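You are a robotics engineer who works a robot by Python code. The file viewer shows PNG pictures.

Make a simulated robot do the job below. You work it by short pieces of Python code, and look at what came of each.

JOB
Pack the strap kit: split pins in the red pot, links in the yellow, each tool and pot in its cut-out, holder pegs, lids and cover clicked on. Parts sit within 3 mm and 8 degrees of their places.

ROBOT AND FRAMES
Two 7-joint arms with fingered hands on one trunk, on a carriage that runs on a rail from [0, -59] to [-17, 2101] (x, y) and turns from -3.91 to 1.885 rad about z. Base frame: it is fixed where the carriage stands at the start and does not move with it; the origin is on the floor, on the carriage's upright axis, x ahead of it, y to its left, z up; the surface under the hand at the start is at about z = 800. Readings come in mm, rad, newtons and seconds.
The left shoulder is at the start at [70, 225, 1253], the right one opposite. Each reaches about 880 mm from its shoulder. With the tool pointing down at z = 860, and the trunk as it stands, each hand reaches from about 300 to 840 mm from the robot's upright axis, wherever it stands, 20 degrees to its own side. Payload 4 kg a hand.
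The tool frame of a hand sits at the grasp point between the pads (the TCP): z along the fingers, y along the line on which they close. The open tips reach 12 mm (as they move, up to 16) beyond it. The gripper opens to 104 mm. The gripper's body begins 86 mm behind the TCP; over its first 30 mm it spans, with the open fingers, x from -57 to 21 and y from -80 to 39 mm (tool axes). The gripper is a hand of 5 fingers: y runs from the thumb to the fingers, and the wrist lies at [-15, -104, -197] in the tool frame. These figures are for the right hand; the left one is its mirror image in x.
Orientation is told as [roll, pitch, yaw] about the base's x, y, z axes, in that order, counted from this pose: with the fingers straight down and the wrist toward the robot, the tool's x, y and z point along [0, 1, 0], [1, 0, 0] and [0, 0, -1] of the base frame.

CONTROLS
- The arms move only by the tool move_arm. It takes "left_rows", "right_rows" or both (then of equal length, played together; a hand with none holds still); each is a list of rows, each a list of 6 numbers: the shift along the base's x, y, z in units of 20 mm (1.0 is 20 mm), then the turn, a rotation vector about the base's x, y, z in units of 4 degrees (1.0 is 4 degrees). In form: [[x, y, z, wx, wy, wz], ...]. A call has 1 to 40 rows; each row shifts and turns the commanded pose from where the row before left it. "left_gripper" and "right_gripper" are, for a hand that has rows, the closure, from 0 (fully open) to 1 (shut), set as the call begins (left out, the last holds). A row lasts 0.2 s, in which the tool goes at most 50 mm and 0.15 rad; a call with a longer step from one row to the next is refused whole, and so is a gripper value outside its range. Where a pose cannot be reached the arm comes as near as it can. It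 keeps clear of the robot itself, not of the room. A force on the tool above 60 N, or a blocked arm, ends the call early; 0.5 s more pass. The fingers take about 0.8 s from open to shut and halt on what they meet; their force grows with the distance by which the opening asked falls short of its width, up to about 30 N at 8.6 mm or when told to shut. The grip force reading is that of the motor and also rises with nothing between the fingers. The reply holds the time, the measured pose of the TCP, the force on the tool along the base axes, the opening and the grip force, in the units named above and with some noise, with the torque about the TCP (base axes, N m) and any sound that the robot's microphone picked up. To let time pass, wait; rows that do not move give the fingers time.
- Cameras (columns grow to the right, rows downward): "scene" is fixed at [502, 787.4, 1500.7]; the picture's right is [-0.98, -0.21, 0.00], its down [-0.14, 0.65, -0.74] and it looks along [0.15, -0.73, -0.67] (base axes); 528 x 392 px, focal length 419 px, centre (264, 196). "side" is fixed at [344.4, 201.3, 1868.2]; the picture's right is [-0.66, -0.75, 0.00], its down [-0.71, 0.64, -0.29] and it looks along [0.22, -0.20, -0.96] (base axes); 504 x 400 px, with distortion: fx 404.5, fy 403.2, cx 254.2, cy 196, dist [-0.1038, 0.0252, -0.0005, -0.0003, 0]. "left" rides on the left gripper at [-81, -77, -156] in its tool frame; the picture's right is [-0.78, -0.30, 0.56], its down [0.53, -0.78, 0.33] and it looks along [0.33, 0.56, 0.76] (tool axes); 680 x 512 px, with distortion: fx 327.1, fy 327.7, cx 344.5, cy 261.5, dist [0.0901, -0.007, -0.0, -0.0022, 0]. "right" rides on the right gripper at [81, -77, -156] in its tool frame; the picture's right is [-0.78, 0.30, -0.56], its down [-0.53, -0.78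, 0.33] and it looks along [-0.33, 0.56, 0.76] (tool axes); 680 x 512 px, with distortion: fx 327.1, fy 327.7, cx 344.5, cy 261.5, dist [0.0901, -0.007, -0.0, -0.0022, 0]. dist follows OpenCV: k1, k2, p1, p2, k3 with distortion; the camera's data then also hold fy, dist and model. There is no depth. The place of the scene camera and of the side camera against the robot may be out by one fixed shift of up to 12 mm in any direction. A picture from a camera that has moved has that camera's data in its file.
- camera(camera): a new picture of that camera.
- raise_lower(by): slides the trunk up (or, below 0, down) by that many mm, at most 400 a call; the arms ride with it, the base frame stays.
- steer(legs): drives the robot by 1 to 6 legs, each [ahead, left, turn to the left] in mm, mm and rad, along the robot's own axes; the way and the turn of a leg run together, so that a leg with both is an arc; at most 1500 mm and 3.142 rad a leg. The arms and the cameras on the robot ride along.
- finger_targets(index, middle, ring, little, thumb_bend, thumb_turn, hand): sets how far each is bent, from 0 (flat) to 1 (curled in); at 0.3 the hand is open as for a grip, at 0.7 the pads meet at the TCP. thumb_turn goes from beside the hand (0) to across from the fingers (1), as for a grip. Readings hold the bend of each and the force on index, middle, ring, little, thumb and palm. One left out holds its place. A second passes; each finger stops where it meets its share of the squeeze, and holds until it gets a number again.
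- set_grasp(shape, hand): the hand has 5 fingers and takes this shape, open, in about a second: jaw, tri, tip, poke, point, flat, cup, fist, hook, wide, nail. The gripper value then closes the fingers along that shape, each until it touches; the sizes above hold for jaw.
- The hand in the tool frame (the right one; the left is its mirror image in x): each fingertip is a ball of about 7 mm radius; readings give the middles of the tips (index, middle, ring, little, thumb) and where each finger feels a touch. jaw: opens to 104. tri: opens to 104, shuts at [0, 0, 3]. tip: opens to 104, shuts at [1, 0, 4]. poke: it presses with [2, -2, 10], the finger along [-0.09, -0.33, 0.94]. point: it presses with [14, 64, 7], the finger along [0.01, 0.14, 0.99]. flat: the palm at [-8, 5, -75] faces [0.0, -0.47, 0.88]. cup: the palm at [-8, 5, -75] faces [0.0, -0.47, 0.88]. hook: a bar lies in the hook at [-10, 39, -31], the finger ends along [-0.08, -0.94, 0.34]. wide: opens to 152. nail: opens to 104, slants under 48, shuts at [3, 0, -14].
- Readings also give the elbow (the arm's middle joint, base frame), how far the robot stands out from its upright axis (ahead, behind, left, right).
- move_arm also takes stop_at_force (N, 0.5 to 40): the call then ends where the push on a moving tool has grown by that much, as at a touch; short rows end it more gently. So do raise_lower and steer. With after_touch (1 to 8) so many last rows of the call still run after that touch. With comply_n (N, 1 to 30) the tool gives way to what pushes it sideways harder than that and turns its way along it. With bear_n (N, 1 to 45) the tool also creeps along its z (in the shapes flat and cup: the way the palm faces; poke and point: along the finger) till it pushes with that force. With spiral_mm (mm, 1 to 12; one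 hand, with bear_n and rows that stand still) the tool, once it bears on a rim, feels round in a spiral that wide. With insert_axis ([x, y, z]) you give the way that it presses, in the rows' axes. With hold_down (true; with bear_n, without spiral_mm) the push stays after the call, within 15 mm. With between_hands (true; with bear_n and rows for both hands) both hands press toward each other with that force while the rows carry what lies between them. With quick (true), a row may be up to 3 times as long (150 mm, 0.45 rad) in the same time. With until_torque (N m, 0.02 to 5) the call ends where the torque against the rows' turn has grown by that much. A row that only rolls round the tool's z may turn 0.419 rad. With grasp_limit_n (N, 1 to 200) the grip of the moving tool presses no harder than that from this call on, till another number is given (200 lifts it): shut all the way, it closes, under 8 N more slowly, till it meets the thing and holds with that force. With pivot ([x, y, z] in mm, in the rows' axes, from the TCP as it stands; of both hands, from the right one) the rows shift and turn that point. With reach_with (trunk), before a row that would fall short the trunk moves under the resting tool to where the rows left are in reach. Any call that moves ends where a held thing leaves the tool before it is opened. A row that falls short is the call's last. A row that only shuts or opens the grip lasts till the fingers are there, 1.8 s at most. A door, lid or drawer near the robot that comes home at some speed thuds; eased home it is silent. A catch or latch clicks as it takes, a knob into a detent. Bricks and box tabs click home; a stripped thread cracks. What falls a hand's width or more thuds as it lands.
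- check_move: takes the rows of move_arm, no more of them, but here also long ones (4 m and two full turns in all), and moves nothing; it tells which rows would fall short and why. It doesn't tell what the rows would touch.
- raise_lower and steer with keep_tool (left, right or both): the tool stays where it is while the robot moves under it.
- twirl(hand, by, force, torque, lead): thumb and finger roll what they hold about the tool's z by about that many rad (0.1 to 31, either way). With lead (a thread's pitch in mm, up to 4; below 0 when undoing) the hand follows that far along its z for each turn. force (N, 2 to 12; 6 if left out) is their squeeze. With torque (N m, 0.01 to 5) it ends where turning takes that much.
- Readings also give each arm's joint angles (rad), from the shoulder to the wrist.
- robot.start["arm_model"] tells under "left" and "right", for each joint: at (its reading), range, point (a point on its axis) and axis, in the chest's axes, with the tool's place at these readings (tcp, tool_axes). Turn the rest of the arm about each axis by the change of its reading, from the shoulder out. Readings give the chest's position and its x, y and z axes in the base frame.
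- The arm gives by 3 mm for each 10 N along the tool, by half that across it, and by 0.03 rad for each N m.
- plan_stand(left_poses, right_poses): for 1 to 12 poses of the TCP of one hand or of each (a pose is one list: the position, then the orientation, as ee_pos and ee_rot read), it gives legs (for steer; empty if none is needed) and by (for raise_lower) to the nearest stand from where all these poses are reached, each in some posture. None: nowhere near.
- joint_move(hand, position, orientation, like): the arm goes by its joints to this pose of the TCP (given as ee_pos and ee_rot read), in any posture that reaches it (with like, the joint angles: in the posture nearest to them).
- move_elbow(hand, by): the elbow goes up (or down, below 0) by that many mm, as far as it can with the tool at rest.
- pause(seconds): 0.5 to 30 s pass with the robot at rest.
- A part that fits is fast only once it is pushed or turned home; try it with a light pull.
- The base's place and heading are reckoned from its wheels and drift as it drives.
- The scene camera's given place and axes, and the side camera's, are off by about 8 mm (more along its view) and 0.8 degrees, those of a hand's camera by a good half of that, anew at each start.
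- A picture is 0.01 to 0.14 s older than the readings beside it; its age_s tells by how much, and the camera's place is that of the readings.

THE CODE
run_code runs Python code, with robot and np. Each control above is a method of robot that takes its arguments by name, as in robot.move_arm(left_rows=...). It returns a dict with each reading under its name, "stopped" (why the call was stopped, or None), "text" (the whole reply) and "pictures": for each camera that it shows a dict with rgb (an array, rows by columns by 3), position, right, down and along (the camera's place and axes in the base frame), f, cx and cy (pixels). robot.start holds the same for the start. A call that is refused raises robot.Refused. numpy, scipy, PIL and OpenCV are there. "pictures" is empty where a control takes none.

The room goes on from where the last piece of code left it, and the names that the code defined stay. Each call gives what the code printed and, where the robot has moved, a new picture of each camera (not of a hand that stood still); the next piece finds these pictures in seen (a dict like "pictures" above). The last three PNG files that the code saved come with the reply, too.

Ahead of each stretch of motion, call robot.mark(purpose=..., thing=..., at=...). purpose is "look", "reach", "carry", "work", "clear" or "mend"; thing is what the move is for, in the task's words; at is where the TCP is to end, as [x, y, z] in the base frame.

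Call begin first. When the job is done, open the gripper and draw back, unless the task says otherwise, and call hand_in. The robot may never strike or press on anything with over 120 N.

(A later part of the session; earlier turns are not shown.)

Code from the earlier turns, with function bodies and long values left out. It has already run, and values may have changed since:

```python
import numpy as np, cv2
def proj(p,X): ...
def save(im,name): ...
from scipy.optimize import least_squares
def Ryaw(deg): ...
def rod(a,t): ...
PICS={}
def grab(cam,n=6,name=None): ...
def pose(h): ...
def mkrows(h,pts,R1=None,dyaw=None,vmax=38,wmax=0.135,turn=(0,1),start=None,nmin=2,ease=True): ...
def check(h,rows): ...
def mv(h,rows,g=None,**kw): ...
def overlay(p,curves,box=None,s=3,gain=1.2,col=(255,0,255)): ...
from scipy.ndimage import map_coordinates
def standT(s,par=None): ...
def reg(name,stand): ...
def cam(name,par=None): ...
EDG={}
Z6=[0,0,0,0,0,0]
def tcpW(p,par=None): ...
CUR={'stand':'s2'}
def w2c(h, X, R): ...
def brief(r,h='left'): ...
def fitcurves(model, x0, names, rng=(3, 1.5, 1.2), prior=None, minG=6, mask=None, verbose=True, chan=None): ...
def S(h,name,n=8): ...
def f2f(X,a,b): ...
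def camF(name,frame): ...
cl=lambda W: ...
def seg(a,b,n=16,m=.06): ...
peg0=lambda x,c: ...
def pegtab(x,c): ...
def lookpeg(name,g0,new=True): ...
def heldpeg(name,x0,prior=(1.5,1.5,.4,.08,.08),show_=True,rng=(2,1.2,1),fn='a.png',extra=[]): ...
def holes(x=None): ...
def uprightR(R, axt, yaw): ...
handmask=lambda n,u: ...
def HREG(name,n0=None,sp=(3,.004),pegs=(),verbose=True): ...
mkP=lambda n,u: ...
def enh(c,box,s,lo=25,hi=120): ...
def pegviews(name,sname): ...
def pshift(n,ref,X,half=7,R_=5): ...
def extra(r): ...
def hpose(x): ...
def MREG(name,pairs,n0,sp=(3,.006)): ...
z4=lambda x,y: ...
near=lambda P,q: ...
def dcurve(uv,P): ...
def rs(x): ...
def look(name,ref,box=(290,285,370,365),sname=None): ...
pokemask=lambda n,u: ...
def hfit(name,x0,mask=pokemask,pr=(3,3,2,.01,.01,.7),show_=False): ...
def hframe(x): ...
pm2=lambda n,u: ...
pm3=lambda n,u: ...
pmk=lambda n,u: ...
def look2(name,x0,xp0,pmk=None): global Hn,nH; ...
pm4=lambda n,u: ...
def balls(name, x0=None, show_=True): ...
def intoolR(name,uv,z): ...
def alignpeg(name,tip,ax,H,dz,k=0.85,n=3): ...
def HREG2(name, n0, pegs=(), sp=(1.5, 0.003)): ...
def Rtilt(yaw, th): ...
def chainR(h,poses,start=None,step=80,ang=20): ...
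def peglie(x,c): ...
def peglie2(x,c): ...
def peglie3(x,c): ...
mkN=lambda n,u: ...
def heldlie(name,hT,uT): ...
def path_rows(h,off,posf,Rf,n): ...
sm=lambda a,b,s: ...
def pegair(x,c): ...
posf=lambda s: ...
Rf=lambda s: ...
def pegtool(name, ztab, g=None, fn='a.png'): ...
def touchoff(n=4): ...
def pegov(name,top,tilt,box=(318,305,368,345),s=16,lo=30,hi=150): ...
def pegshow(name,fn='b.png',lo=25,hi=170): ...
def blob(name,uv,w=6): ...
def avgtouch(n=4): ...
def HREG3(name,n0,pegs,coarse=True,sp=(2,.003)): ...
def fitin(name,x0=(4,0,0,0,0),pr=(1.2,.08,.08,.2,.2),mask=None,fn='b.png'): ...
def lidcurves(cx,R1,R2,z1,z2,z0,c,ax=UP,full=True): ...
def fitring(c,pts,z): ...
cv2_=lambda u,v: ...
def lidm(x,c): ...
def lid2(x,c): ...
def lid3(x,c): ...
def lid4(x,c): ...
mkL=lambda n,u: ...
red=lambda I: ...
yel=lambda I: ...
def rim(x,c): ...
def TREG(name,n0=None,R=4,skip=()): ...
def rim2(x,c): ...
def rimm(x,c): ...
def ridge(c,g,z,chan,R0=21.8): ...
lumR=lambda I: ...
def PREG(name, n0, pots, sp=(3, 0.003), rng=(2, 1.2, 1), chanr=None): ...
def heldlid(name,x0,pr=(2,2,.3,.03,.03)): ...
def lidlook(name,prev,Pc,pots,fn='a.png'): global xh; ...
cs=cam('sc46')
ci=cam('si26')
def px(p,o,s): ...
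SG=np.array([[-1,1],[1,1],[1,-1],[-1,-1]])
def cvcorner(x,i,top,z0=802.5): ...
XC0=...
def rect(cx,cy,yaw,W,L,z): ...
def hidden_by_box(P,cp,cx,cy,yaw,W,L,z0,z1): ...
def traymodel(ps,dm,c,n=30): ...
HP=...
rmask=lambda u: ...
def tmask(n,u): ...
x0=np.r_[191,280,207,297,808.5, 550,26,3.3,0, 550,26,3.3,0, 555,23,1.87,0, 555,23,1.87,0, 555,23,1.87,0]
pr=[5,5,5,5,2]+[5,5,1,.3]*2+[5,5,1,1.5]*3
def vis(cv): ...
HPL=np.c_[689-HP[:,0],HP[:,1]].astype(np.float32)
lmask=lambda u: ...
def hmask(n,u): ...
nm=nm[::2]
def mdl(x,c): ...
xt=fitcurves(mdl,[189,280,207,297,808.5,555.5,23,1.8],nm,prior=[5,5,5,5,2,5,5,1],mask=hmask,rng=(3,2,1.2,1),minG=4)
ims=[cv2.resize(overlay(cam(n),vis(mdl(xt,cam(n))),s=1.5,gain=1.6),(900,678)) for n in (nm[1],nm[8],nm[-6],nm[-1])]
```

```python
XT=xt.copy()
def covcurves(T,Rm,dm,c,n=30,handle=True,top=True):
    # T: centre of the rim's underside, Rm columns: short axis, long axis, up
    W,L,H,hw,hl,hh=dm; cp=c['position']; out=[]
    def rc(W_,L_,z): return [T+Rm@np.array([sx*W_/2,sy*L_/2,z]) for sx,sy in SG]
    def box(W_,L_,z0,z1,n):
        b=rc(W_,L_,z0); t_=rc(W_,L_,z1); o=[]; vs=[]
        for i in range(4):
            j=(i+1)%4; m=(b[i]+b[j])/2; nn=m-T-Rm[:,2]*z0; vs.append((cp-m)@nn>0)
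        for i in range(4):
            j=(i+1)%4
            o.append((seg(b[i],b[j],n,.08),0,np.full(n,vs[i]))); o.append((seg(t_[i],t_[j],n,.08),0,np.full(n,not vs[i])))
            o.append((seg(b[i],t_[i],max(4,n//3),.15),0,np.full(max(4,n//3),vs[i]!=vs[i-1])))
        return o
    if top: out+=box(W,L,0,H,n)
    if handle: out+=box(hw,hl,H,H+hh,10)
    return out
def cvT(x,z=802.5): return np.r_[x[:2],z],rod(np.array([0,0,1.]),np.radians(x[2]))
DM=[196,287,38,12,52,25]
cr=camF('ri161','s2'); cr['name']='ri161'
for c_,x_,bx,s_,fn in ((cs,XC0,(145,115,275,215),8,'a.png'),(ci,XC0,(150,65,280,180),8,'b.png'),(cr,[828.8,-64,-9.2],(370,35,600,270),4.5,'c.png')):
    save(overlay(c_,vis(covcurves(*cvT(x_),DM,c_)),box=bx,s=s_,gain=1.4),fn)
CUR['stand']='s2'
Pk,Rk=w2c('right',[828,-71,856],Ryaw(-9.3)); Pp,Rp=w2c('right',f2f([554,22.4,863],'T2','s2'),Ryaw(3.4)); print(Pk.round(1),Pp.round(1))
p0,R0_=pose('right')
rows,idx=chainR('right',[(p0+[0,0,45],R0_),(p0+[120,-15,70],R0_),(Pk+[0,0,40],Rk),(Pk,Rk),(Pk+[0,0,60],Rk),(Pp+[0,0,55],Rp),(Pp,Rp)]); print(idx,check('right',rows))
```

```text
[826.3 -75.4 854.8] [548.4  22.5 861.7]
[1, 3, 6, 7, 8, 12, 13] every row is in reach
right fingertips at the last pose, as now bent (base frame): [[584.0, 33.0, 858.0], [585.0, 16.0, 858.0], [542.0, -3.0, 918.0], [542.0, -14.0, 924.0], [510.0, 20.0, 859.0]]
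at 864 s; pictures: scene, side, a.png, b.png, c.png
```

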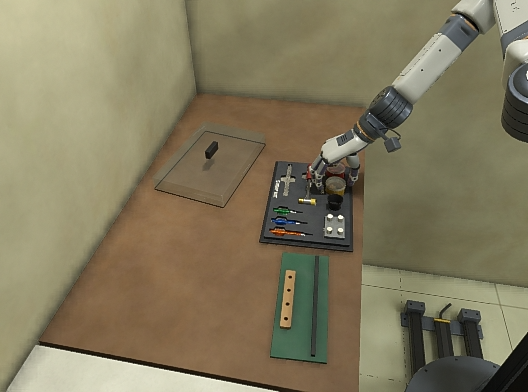

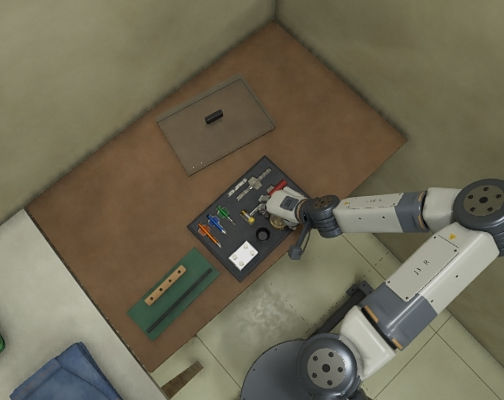

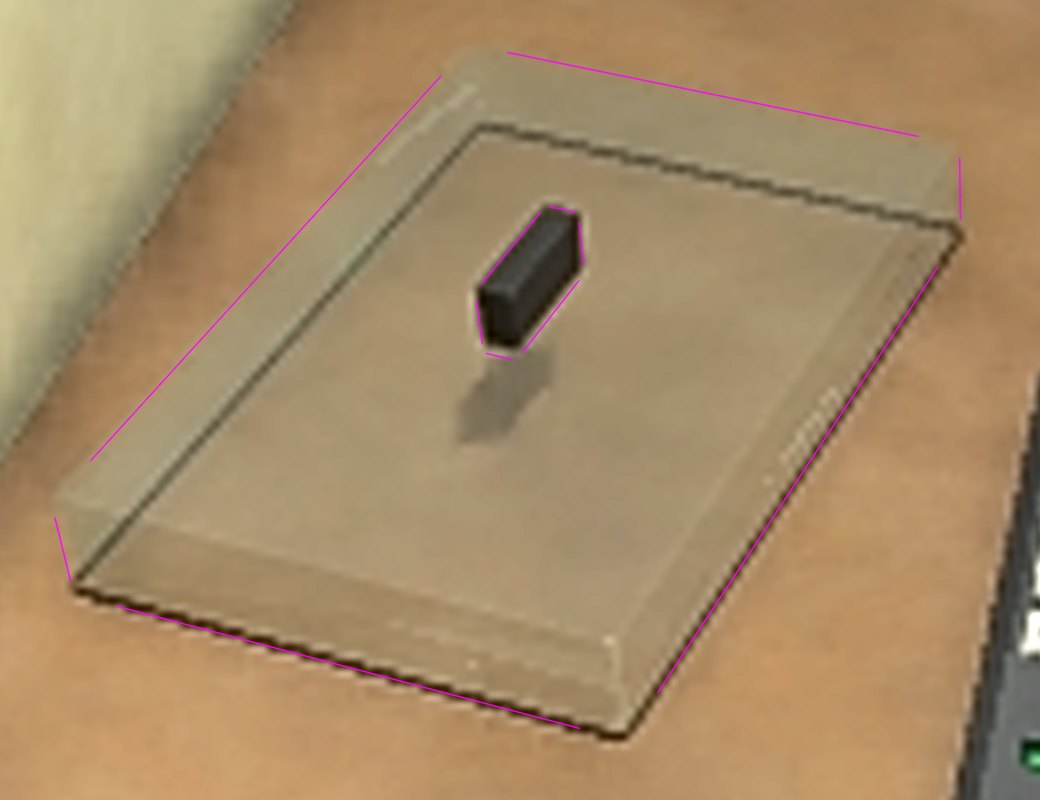

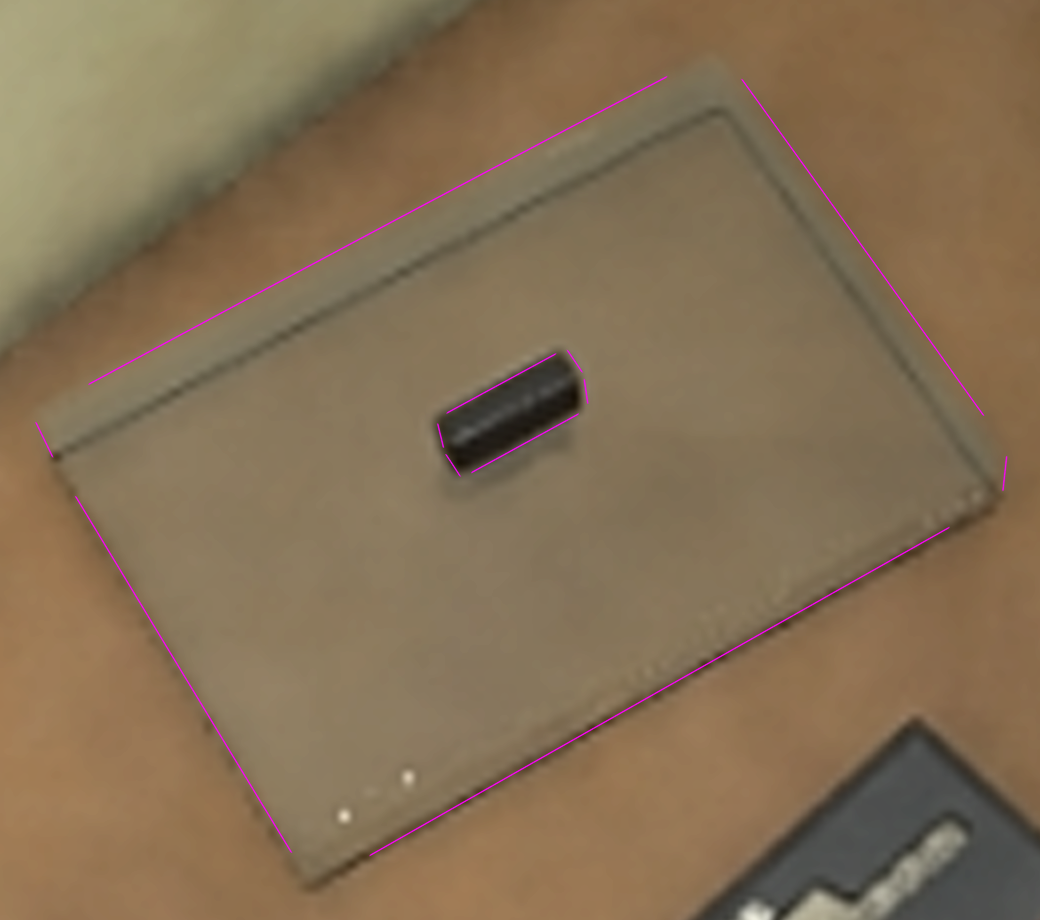

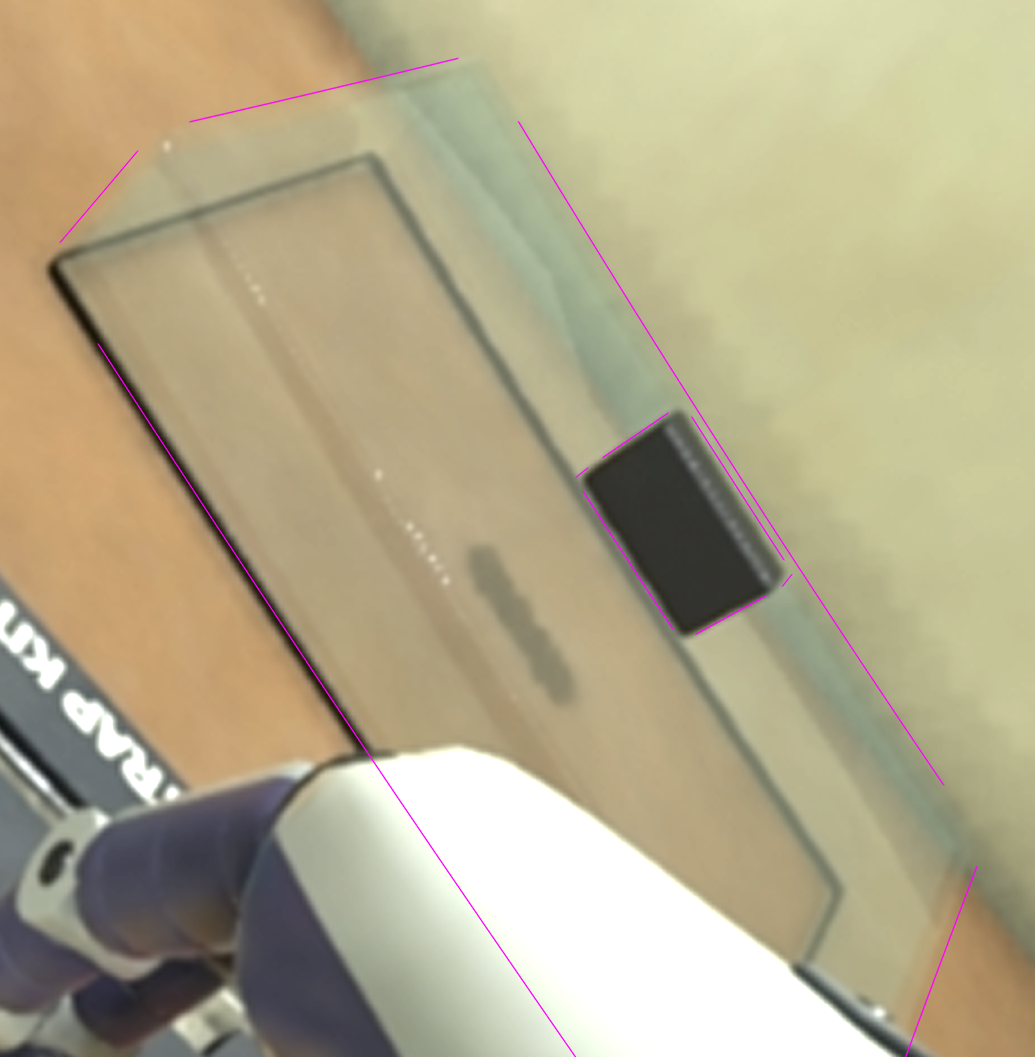

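```python
CUR['stand']='s2'
Pk,Rk=w2c('right',[828,-72,856],Ryaw(-9.3)); p0,R0_=pose('right')
rows=mkrows('right',[p0+[0,0,28],p0+[20,-3,62],p0+[150,-28,80],Pk+[-35,5,62],Pk+[0,0,32]],Rk,turn=(.3,.9),vmax=36)
tx=check('right',rows); print(len(rows),tx)
if 'every row' in tx:
    robot.mark(purpose='reach',thing='cover (by its handle)',at=[float(v) for v in Pk])
    r=mv('right',rows); brief(r,'right'); print(extra(r), r['right_joint angles'])
    S('right','ri162',12); grab('scene',20,'sc47'); reg('sc47','s2'); grab('side',20,'si27'); reg('si27','s2')
    c=cam('ri162'); save(overlay(c,vis(covcurves(*cvT([828,-72,-9.3]),DM,c)),s=1.8,gain=1.3),'a.png')
    save(overlay(cam('sc47'),[],box=(250,150,370,260),s=8,gain=1.5),'b.png')
    save(overlay(cam('si27'),[],box=(180,148,320,290),s=7,gain=1.5),'c.png')
```

```text
13 every row is in reach
right fingertips at the last pose, as now bent (base frame): [[863.0, -74.0, 883.0], [861.0, -91.0, 883.0], [815.0, -100.0, 943.0], [812.0, -111.0, 949.0], [788.0, -71.0, 884.0]]
866.6 stop None | pos [826.5, -76.7, 886.3] w 60.5 g 0.0 ff [0.0, 0.0, 0.1] dist 76.2 tips [9.1, 37.2, 3.8] [-0.5, -38.4, 2.7] F [0.0, 0.2, -0.1] touch None {}
[] [-0.867, 2.157, -0.798, 1.148, 1.096, 0.298, 1.983]
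at 867 s; pictures: scene, right, side, a.png, b.png, c.png
```

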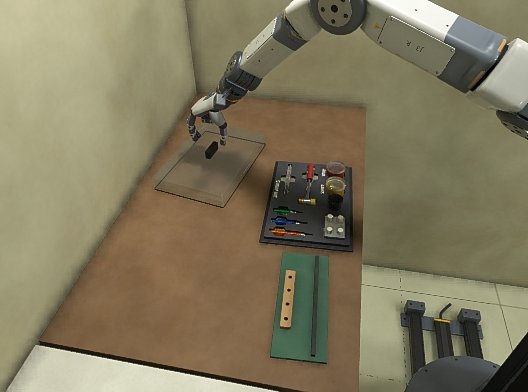

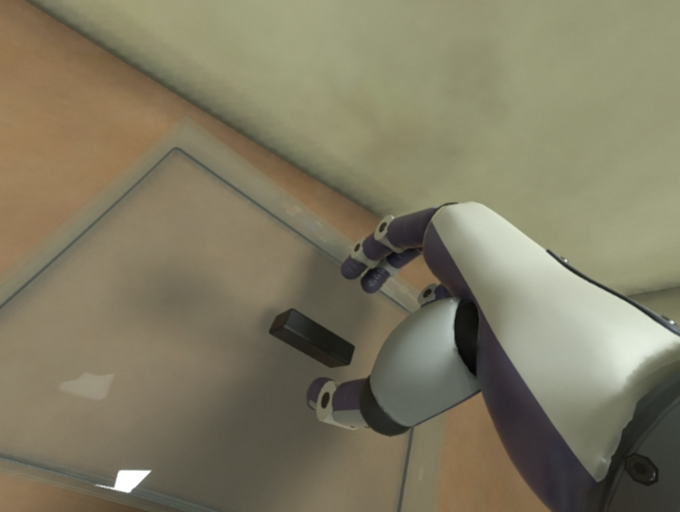

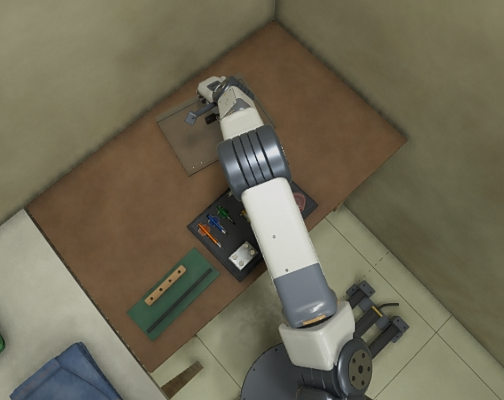

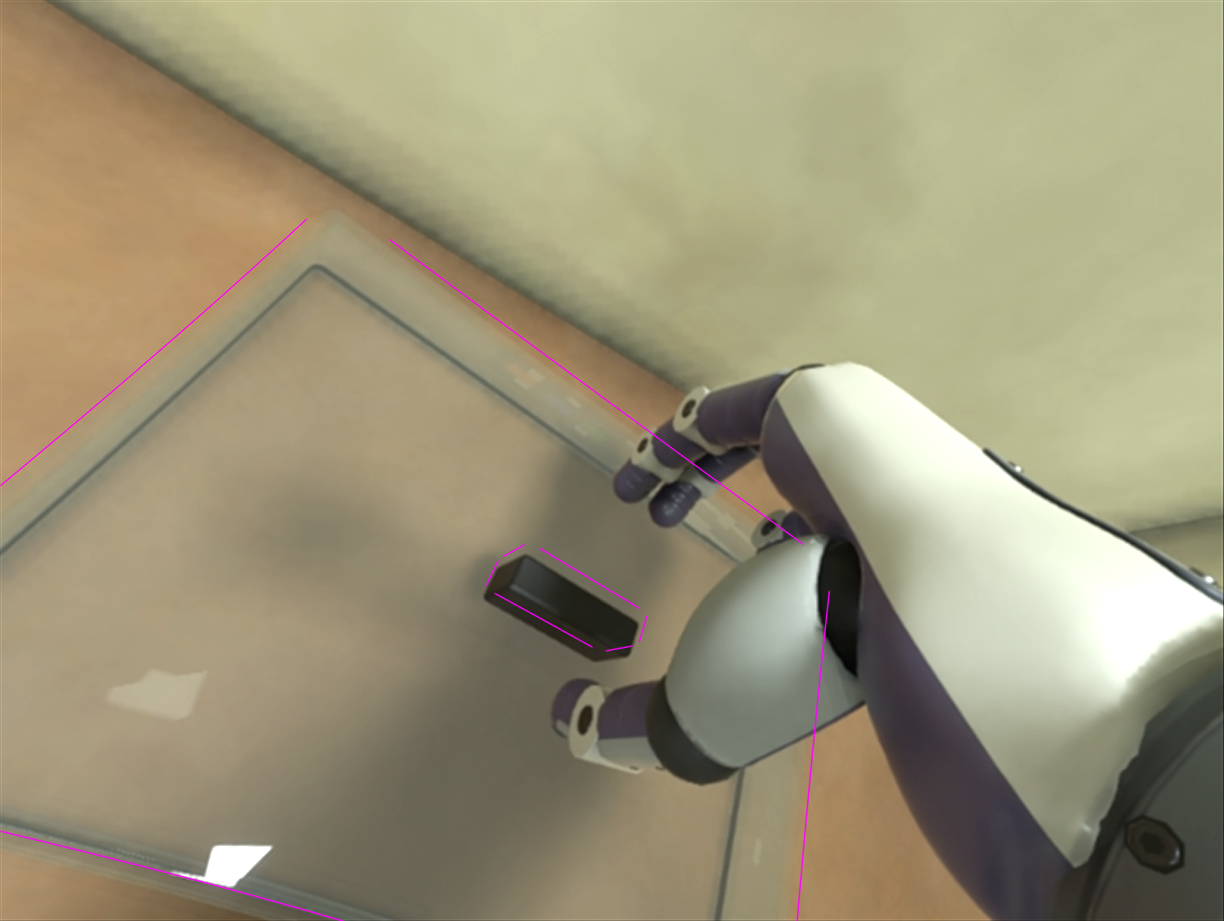

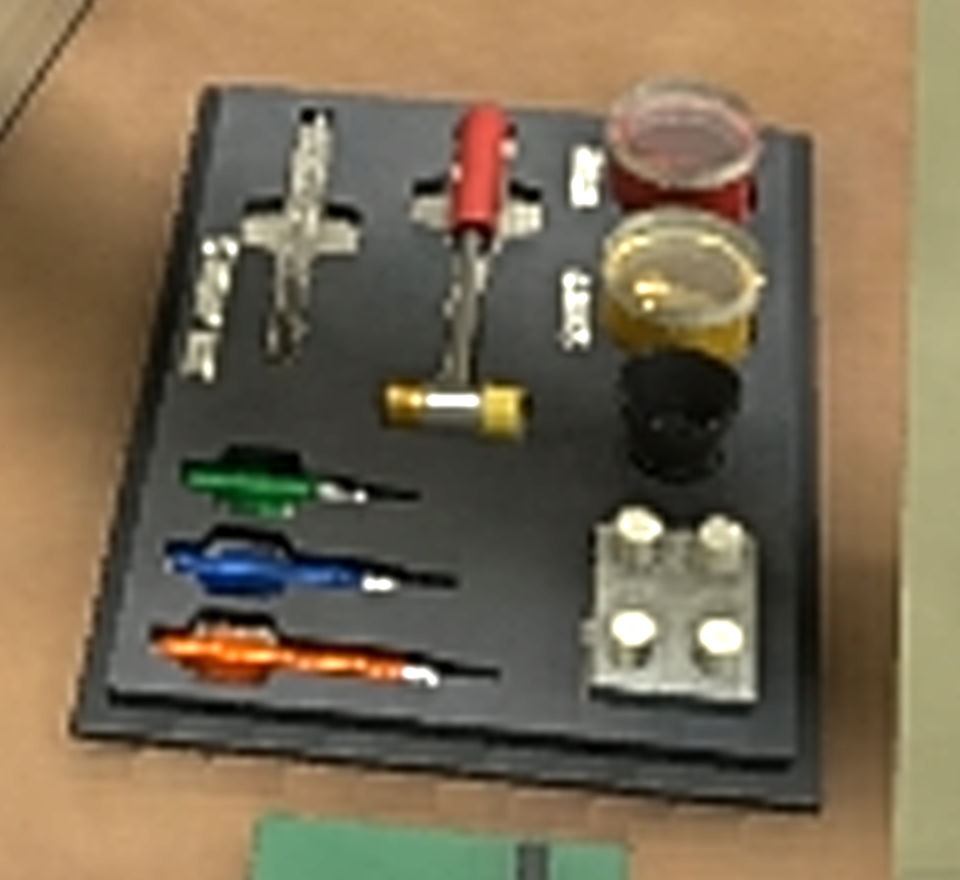

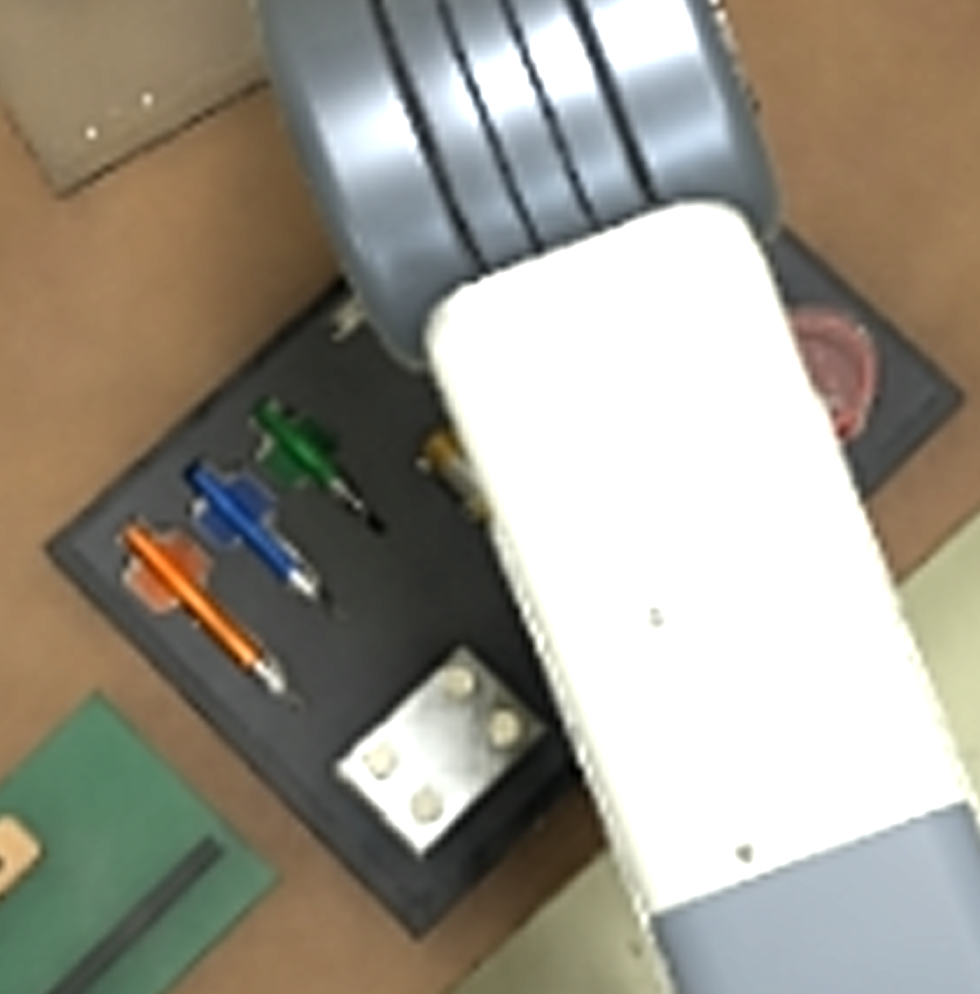

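```python
from scipy.ndimage import gaussian_filter1d
def fit2(model,x0,names,rng=(3,1.5,1.2),prior=None,minG=4,mask=None,verbose=True,ret=False):
    # model -> list of (P,kind,ok); kind 0 edge, 'r' dark ridge
    x=np.array(x0,float); cams={n:cam(n) for n in names} if isinstance(names[0],str) else {c_['name']:c_ for c_ in names}
    for R_ in rng:
        obs=[]
        for n,c in cams.items():
            I=c['rgb'].astype(np.float32); H,W=I.shape[:2]
            for ci,(P,sg,ok) in enumerate(model(x,c)):
                if not np.any(ok): continue
                u=proj(c,P); t=np.gradient(u,axis=0); t/=np.linalg.norm(t,axis=1,keepdims=True)+1e-9; nn=np.c_[-t[:,1],t[:,0]]
                m=3 if sg=='r' else 1
                ts=np.arange(-R_-m,R_+m+.01,.25); pr=0
                for o in (-1.5,-.75,0,.75,1.5):
                    Q=u[:,None]+nn[:,None]*ts[None,:,None]+t[:,None]*o
                    pr=pr+np.stack([map_coordinates(I[...,k],[Q[...,1],Q[...,0]],order=1) for k in range(3)],-1)/5
                if sg=='r':
                    G=pr.mean(2); G=gaussian_filter1d(G,1.5,axis=1); k_=10; g=np.minimum(G[:,2*k_:],G[:,:-2*k_])*.5+(G[:,2*k_:]+G[:,:-2*k_])*.25-G[:,k_:-k_]; tc=ts[k_:-k_]
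                else:
                    D=pr[:,4:]-pr[:,:-4]; g=np.linalg.norm(D,axis=2); tc=ts[2:-2]
                for j in range(len(u)):
                    if not ok[j] or not(5<u[j,0]<W-6 and 5<u[j,1]<H-6): continue
                    if mask and not mask(n,u[j]): continue
                    k=np.argmax(g[j]*np.exp(-.5*(tc/(R_*1.3))**2))
                    if g[j,k]<minG or k<2 or k>len(tc)-3: continue
                    k0=max(0,k-3);k1=k+4; w=np.clip(g[j,k0:k1]-.5*g[j,k],0,None); tt=(w*tc[k0:k1]).sum()/w.sum()
                    obs.append((n,ci,j,u[j]+nn[j]*tt,nn[j]))
        grp={}
        for o in obs: grp.setdefault((o[0],o[1]),[]).append(o)
        grp={k:(np.array([o[2] for o in v]),np.array([o[3] for o in v]),np.array([o[4] for o in v])) for k,v in grp.items()}
        def res(x):
            out=[];M={n:model(x,c) for n,c in cams.items()}
            for (n,ci),(J,uv,nn) in grp.items(): out.append(np.sum((proj(cams[n],M[n][ci][0][J])-uv)*nn,1))
            if prior is not None: out.append((x-np.array(x0))/np.array(prior)*.5)
            return np.concatenate(out)
        s=least_squares(res,x,loss='cauchy',f_scale=.5); x=s.x
    if verbose:
        print('fit',x.round(2).tolist(),'n',len(obs),'med',np.median(np.abs(s.fun)).round(2))
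        if verbose>1:
            i=0
            for k,v in grp.items(): print(k,len(v[0]),np.median(s.fun[i:i+len(v[0])]).round(2),end=' | '); i+=len(v[0])
            print()
    return x
def rimcurves(T,Rm,W,L,n=40):
    b=[T+Rm@np.array([sx*W/2,sy*L/2,1.]) for sx,sy in SG]
    return [(seg(b[i],b[(i+1)%4],n,.03),'r',np.full(n,True)) for i in range(4)]
def cmodel(x,c):
    T,Rm=cvT(x,802.5+x[3]); W,L,H,hw,hl,hh,tw=x[4:11]
    return rimcurves(T,Rm,W,L)+covcurves(T,Rm,[W+tw,L+tw,H,hw,hl,hh],c,top=False)+[m for k,m in enumerate(covcurves(T,Rm,[W+tw,L+tw,H,hw,hl,hh],c,handle=False)) if k%3==1]
xc=fit2(cmodel,[825,-72,-9.3,0,193,284,37,12,51,25,2.5],['ri162'],prior=[5,5,2,1,3,3,2,2,2,2,.5],mask=hmask,rng=(6,3,1.5,1.2),verbose=2,minG=3)
save(overlay(c,vis(cmodel(xc,c)),box=(0,100,480,512),s=2.6,gain=1.3),'a.png')
save(overlay(c,vis(cmodel(xc,c)),box=(255,290,375,385),s=8,gain=2),'b.png')
```

```text
fit [824.06, -69.56, -10.0, -0.16, 194.07, 282.03, 39.12, 12.41, 47.25, 23.07, -1.57] n 142 med 0.12
('ri162', 0) 29 -0.01 | ('ri162', 1) 22 0.03 | ('ri162', 2) 8 -0.03 | ('ri162', 3) 6 0.32 | ('ri162', 4) 10 0.06 | ('ri162', 8) 7 -0.07 | ('ri162', 9) 4 -0.11 | ('ri162', 13) 10 0.03 | ('ri162', 16) 19 0.19 | ('ri162', 17) 15 -0.05 | ('ri162', 18) 6 -0.05 | ('ri162', 19) 6 -0.39 |
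at 867 s; pictures: a.png, b.png
```

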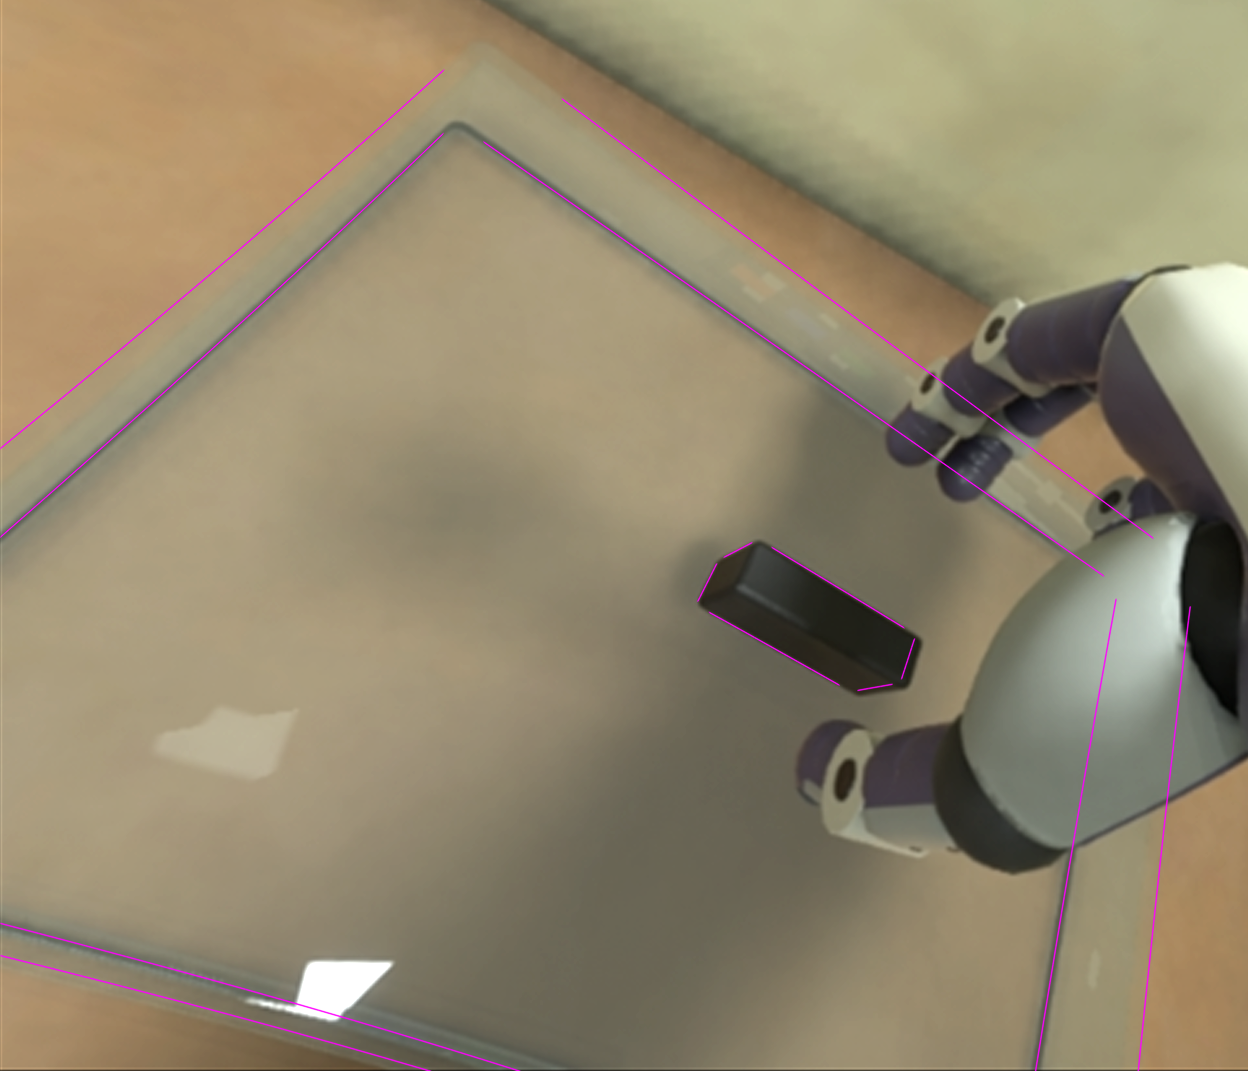

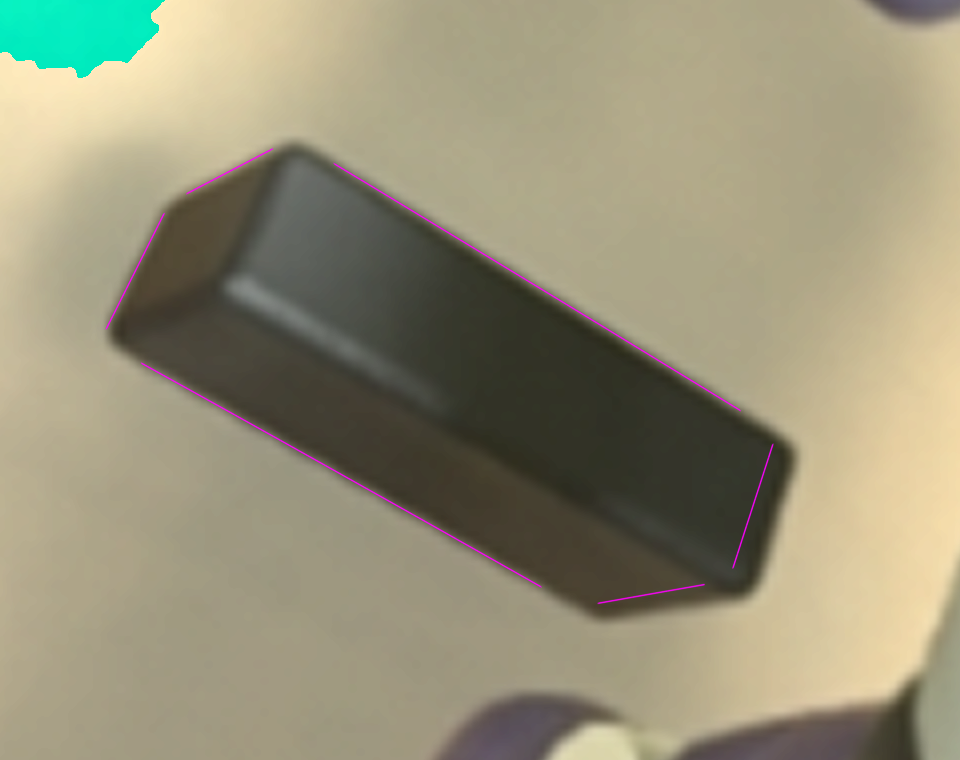

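```python
m2=lambda n,u: hmask(n,u) or (260<u[0]<362 and 300<u[1]<371)
xc=fit2(cmodel,[824,-70.3,-10,0,194,283,39,12.4,49,23.5,0],['ri162'],prior=[5,5,2,1,3,3,2,2,2,2,.5],mask=m2,rng=(3,1.5,1.2),verbose=2,minG=3)
t,R=tcpW(PICS['ri162']); print(t.round(1),R.round(4), np.degrees(np.arctan2(R[1,1],R[0,1])))
Xt=np.r_[xc[:2],856.5]; Rt=Ryaw(xc[2]); Rz,_=standT('s2')
p0,Rs=pose('right'); P1=p0+(Xt-t)@Rz; R1=Rz.T@(Rt@R.T)@Rz@Rs
rows=mkrows('right',[p0+(P1-p0)*[.8,.8,.35],P1],R1,vmax=9,turn=(0,.5)); print(len(rows),P1.round(1))
robot.mark(purpose='reach',thing='cover (by its handle)',at=[float(v) for v in P1])
r=mv('right',rows+[Z6],g=0.55,stop_at_force=3); brief(r,'right')
S('right','ri163',12); c=cam('ri163'); t,R=tcpW(PICS['ri163'])
def cmodel2(x,c): return cmodel(np.r_[x,xc[4:]],c)
m3=lambda n,u: hmask(n,u) or (260<u[0]<362 and 295<u[1]<362)
xc2=fit2(cmodel2,xc[:4],['ri163'],prior=[5,5,2,1.5],mask=m3,rng=(4,2,1.2),verbose=2,minG=3)
print('handle centre in tool',((np.r_[xc2[:2],802.5+xc2[3]+xc[6]+xc[9]/2]-t)@R).round(1),'yaw diff',np.degrees(np.arctan2(R[1,1],R[0,1]))-xc2[2],R[:,2].round(3))
save(overlay(c,vis(cmodel2(xc2,c)),box=(0,60,500,512),s=2.3,gain=1.3),'a.png')
```

```text
fit [823.65, -69.78, -10.17, -0.08, 194.26, 282.51, 38.47, 11.17, 48.39, 26.21, -0.66] n 149 med 0.22
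('ri162', 0) 29 0.18 | ('ri162', 1) 22 0.07 | ('ri162', 2) 8 -0.51 | ('ri162', 3) 6 -0.25 | ('ri162', 4) 10 -0.5 | ('ri162', 8) 10 -0.28 | ('ri162', 9) 4 0.34 | ('ri162', 11) 10 0.23 | ('ri162', 13) 10 0.18 | ('ri162', 16) 16 -0.01 | ('ri162', 17) 15 -0.02 | ('ri162', 18) 6 -0.11 | ('ri162', 19) 3 0.04 | 
[827.4 -74.3 887.1] [[ 0.1616  0.9869 -0.0021]
 [ 0.9869 -0.1616 -0.0021]
 [-0.0024 -0.0017 -1.    ]] -9.298010638959749
5 [822.8 -72.2 855.7]
868.6 stop None | pos [822.0, -71.3, 856.5] w 46.9 g 0.1 ff [0.1, 0.0, 0.0] dist 62.7 tips [9.2, 29.7, 4.0] [0.4, -32.4, 2.9] F [-0.2, 0.0, -0.2] touch None {}
fit [824.58, -69.65, -10.09, -0.54] n 143 med 0.27
('ri163', 0) 30 0.22 | ('ri163', 1) 21 0.04 | ('ri163', 2) 8 -0.6 | ('ri163', 3) 7 -0.08 | ('ri163', 4) 9 -1.06 | ('ri163', 8) 5 -0.69 | ('ri163', 9) 4 0.18 | ('ri163', 13) 10 -0.07 | ('ri163', 16) 22 -0.29 | ('ri163', 17) 15 0.27 | ('ri163', 18) 7 -0.09 | ('ri163', 19) 5 0.87 | 
handle centre in tool [-0.1  2.1  3.1] yaw diff -0.21283476021542924 [-0.003 -0.001 -1.   ]
at 869 s; pictures: scene, right, side, a.png
```

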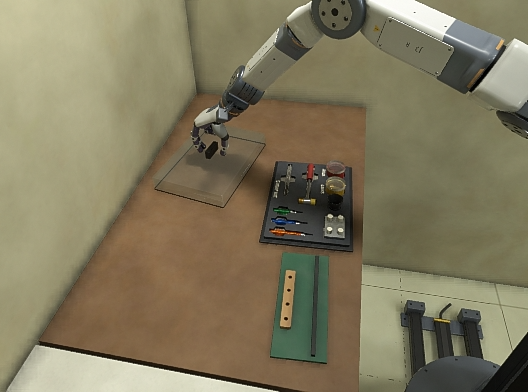

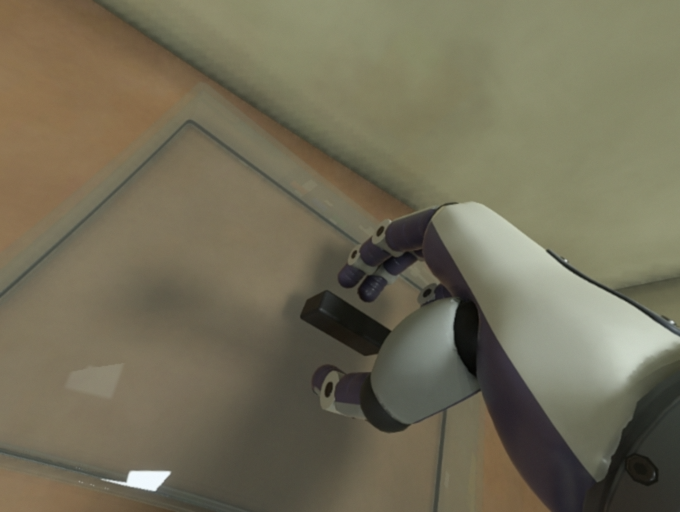

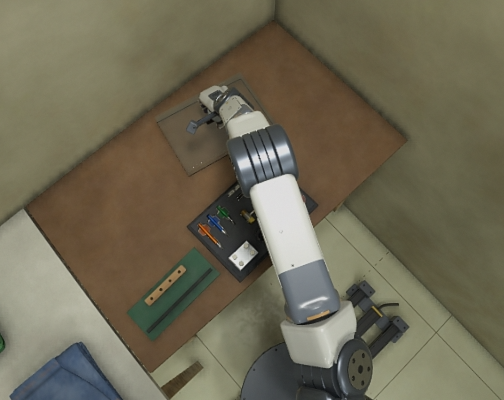

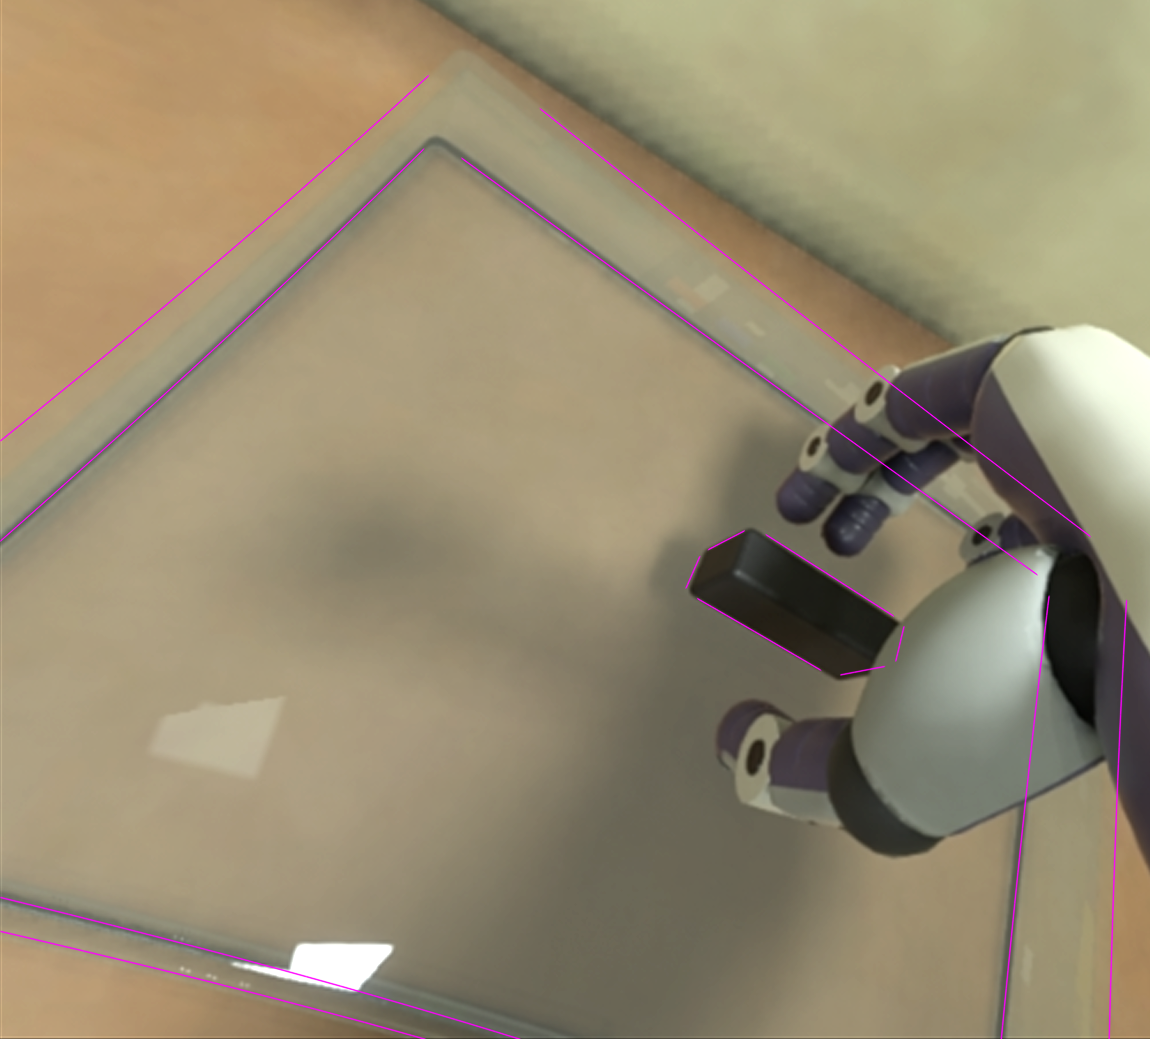

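```python
d=(R@np.array([0,2.6,0]))@Rz
r=mv('right',[[float(d[0]/20),float(d[1]/20),0,0,0,0],Z6,Z6,Z6],g=1,grasp_limit_n=20); brief(r,'right'); print(r['right_fingertips'],r['right_ft_torque'] if 'right_ft_torque' in r else [k for k in r if 'torq' in k])
S('right','ri164',12); c=cam('ri164'); t,R=tcpW(PICS['ri164'])
xc3=fit2(cmodel2,xc2[:4],['ri164'],prior=[5,5,2,1.5],mask=hmask,rng=(4,2,1.2),verbose=2,minG=3)
print('handle centre in tool',((np.r_[xc3[:2],802.5+xc3[3]+xc[6]+xc[9]/2]-t)@R).round(1),'yaw diff',np.degrees(np.arctan2(R[1,1],R[0,1]))-xc3[2],R[:,2].round(3))
save(overlay(c,vis(cmodel2(xc3,c)),box=(0,60,500,512),s=2.3,gain=1.3),'a.png')
```

```text
869.9 stop None | pos [824.2, -73.0, 856.1] w 18.7 g 0.1 ff [0.2, 0.7, 0.0] dist 34.2 tips [9.0, 13.0, 3.8] [-0.2, -19.9, 3.0] F [-0.11, 0.25, -0.02] touch [None, [-9.3, 5.4, 4.5], None, None, None] {}
[[9.0, 13.0, 3.8], [-8.6, 12.8, 3.6], [-25.5, -7.4, -54.0], [-36.3, -8.1, -61.8], [-0.2, -19.9, 3.0]] []
fit [822.79, -70.06, -10.05, -0.81] n 131 med 0.21
('ri164', 0) 29 0.16 | ('ri164', 1) 21 0.03 | ('ri164', 2) 8 -0.39 | ('ri164', 3) 7 0.26 | ('ri164', 4) 9 -1.08 | ('ri164', 8) 1 -0.8 | ('ri164', 9) 4 0.02 | ('ri164', 13) 5 0.14 | ('ri164', 16) 19 -0.13 | ('ri164', 17) 15 0.18 | ('ri164', 18) 10 -0.19 | ('ri164', 19) 3 -0.21 | 
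handle centre in tool [-0.1 -2.   3.3] yaw diff -0.2372407382685804 [-0.002 -0.002 -1.   ]
at 870 s; pictures: scene, right, side, a.png
```

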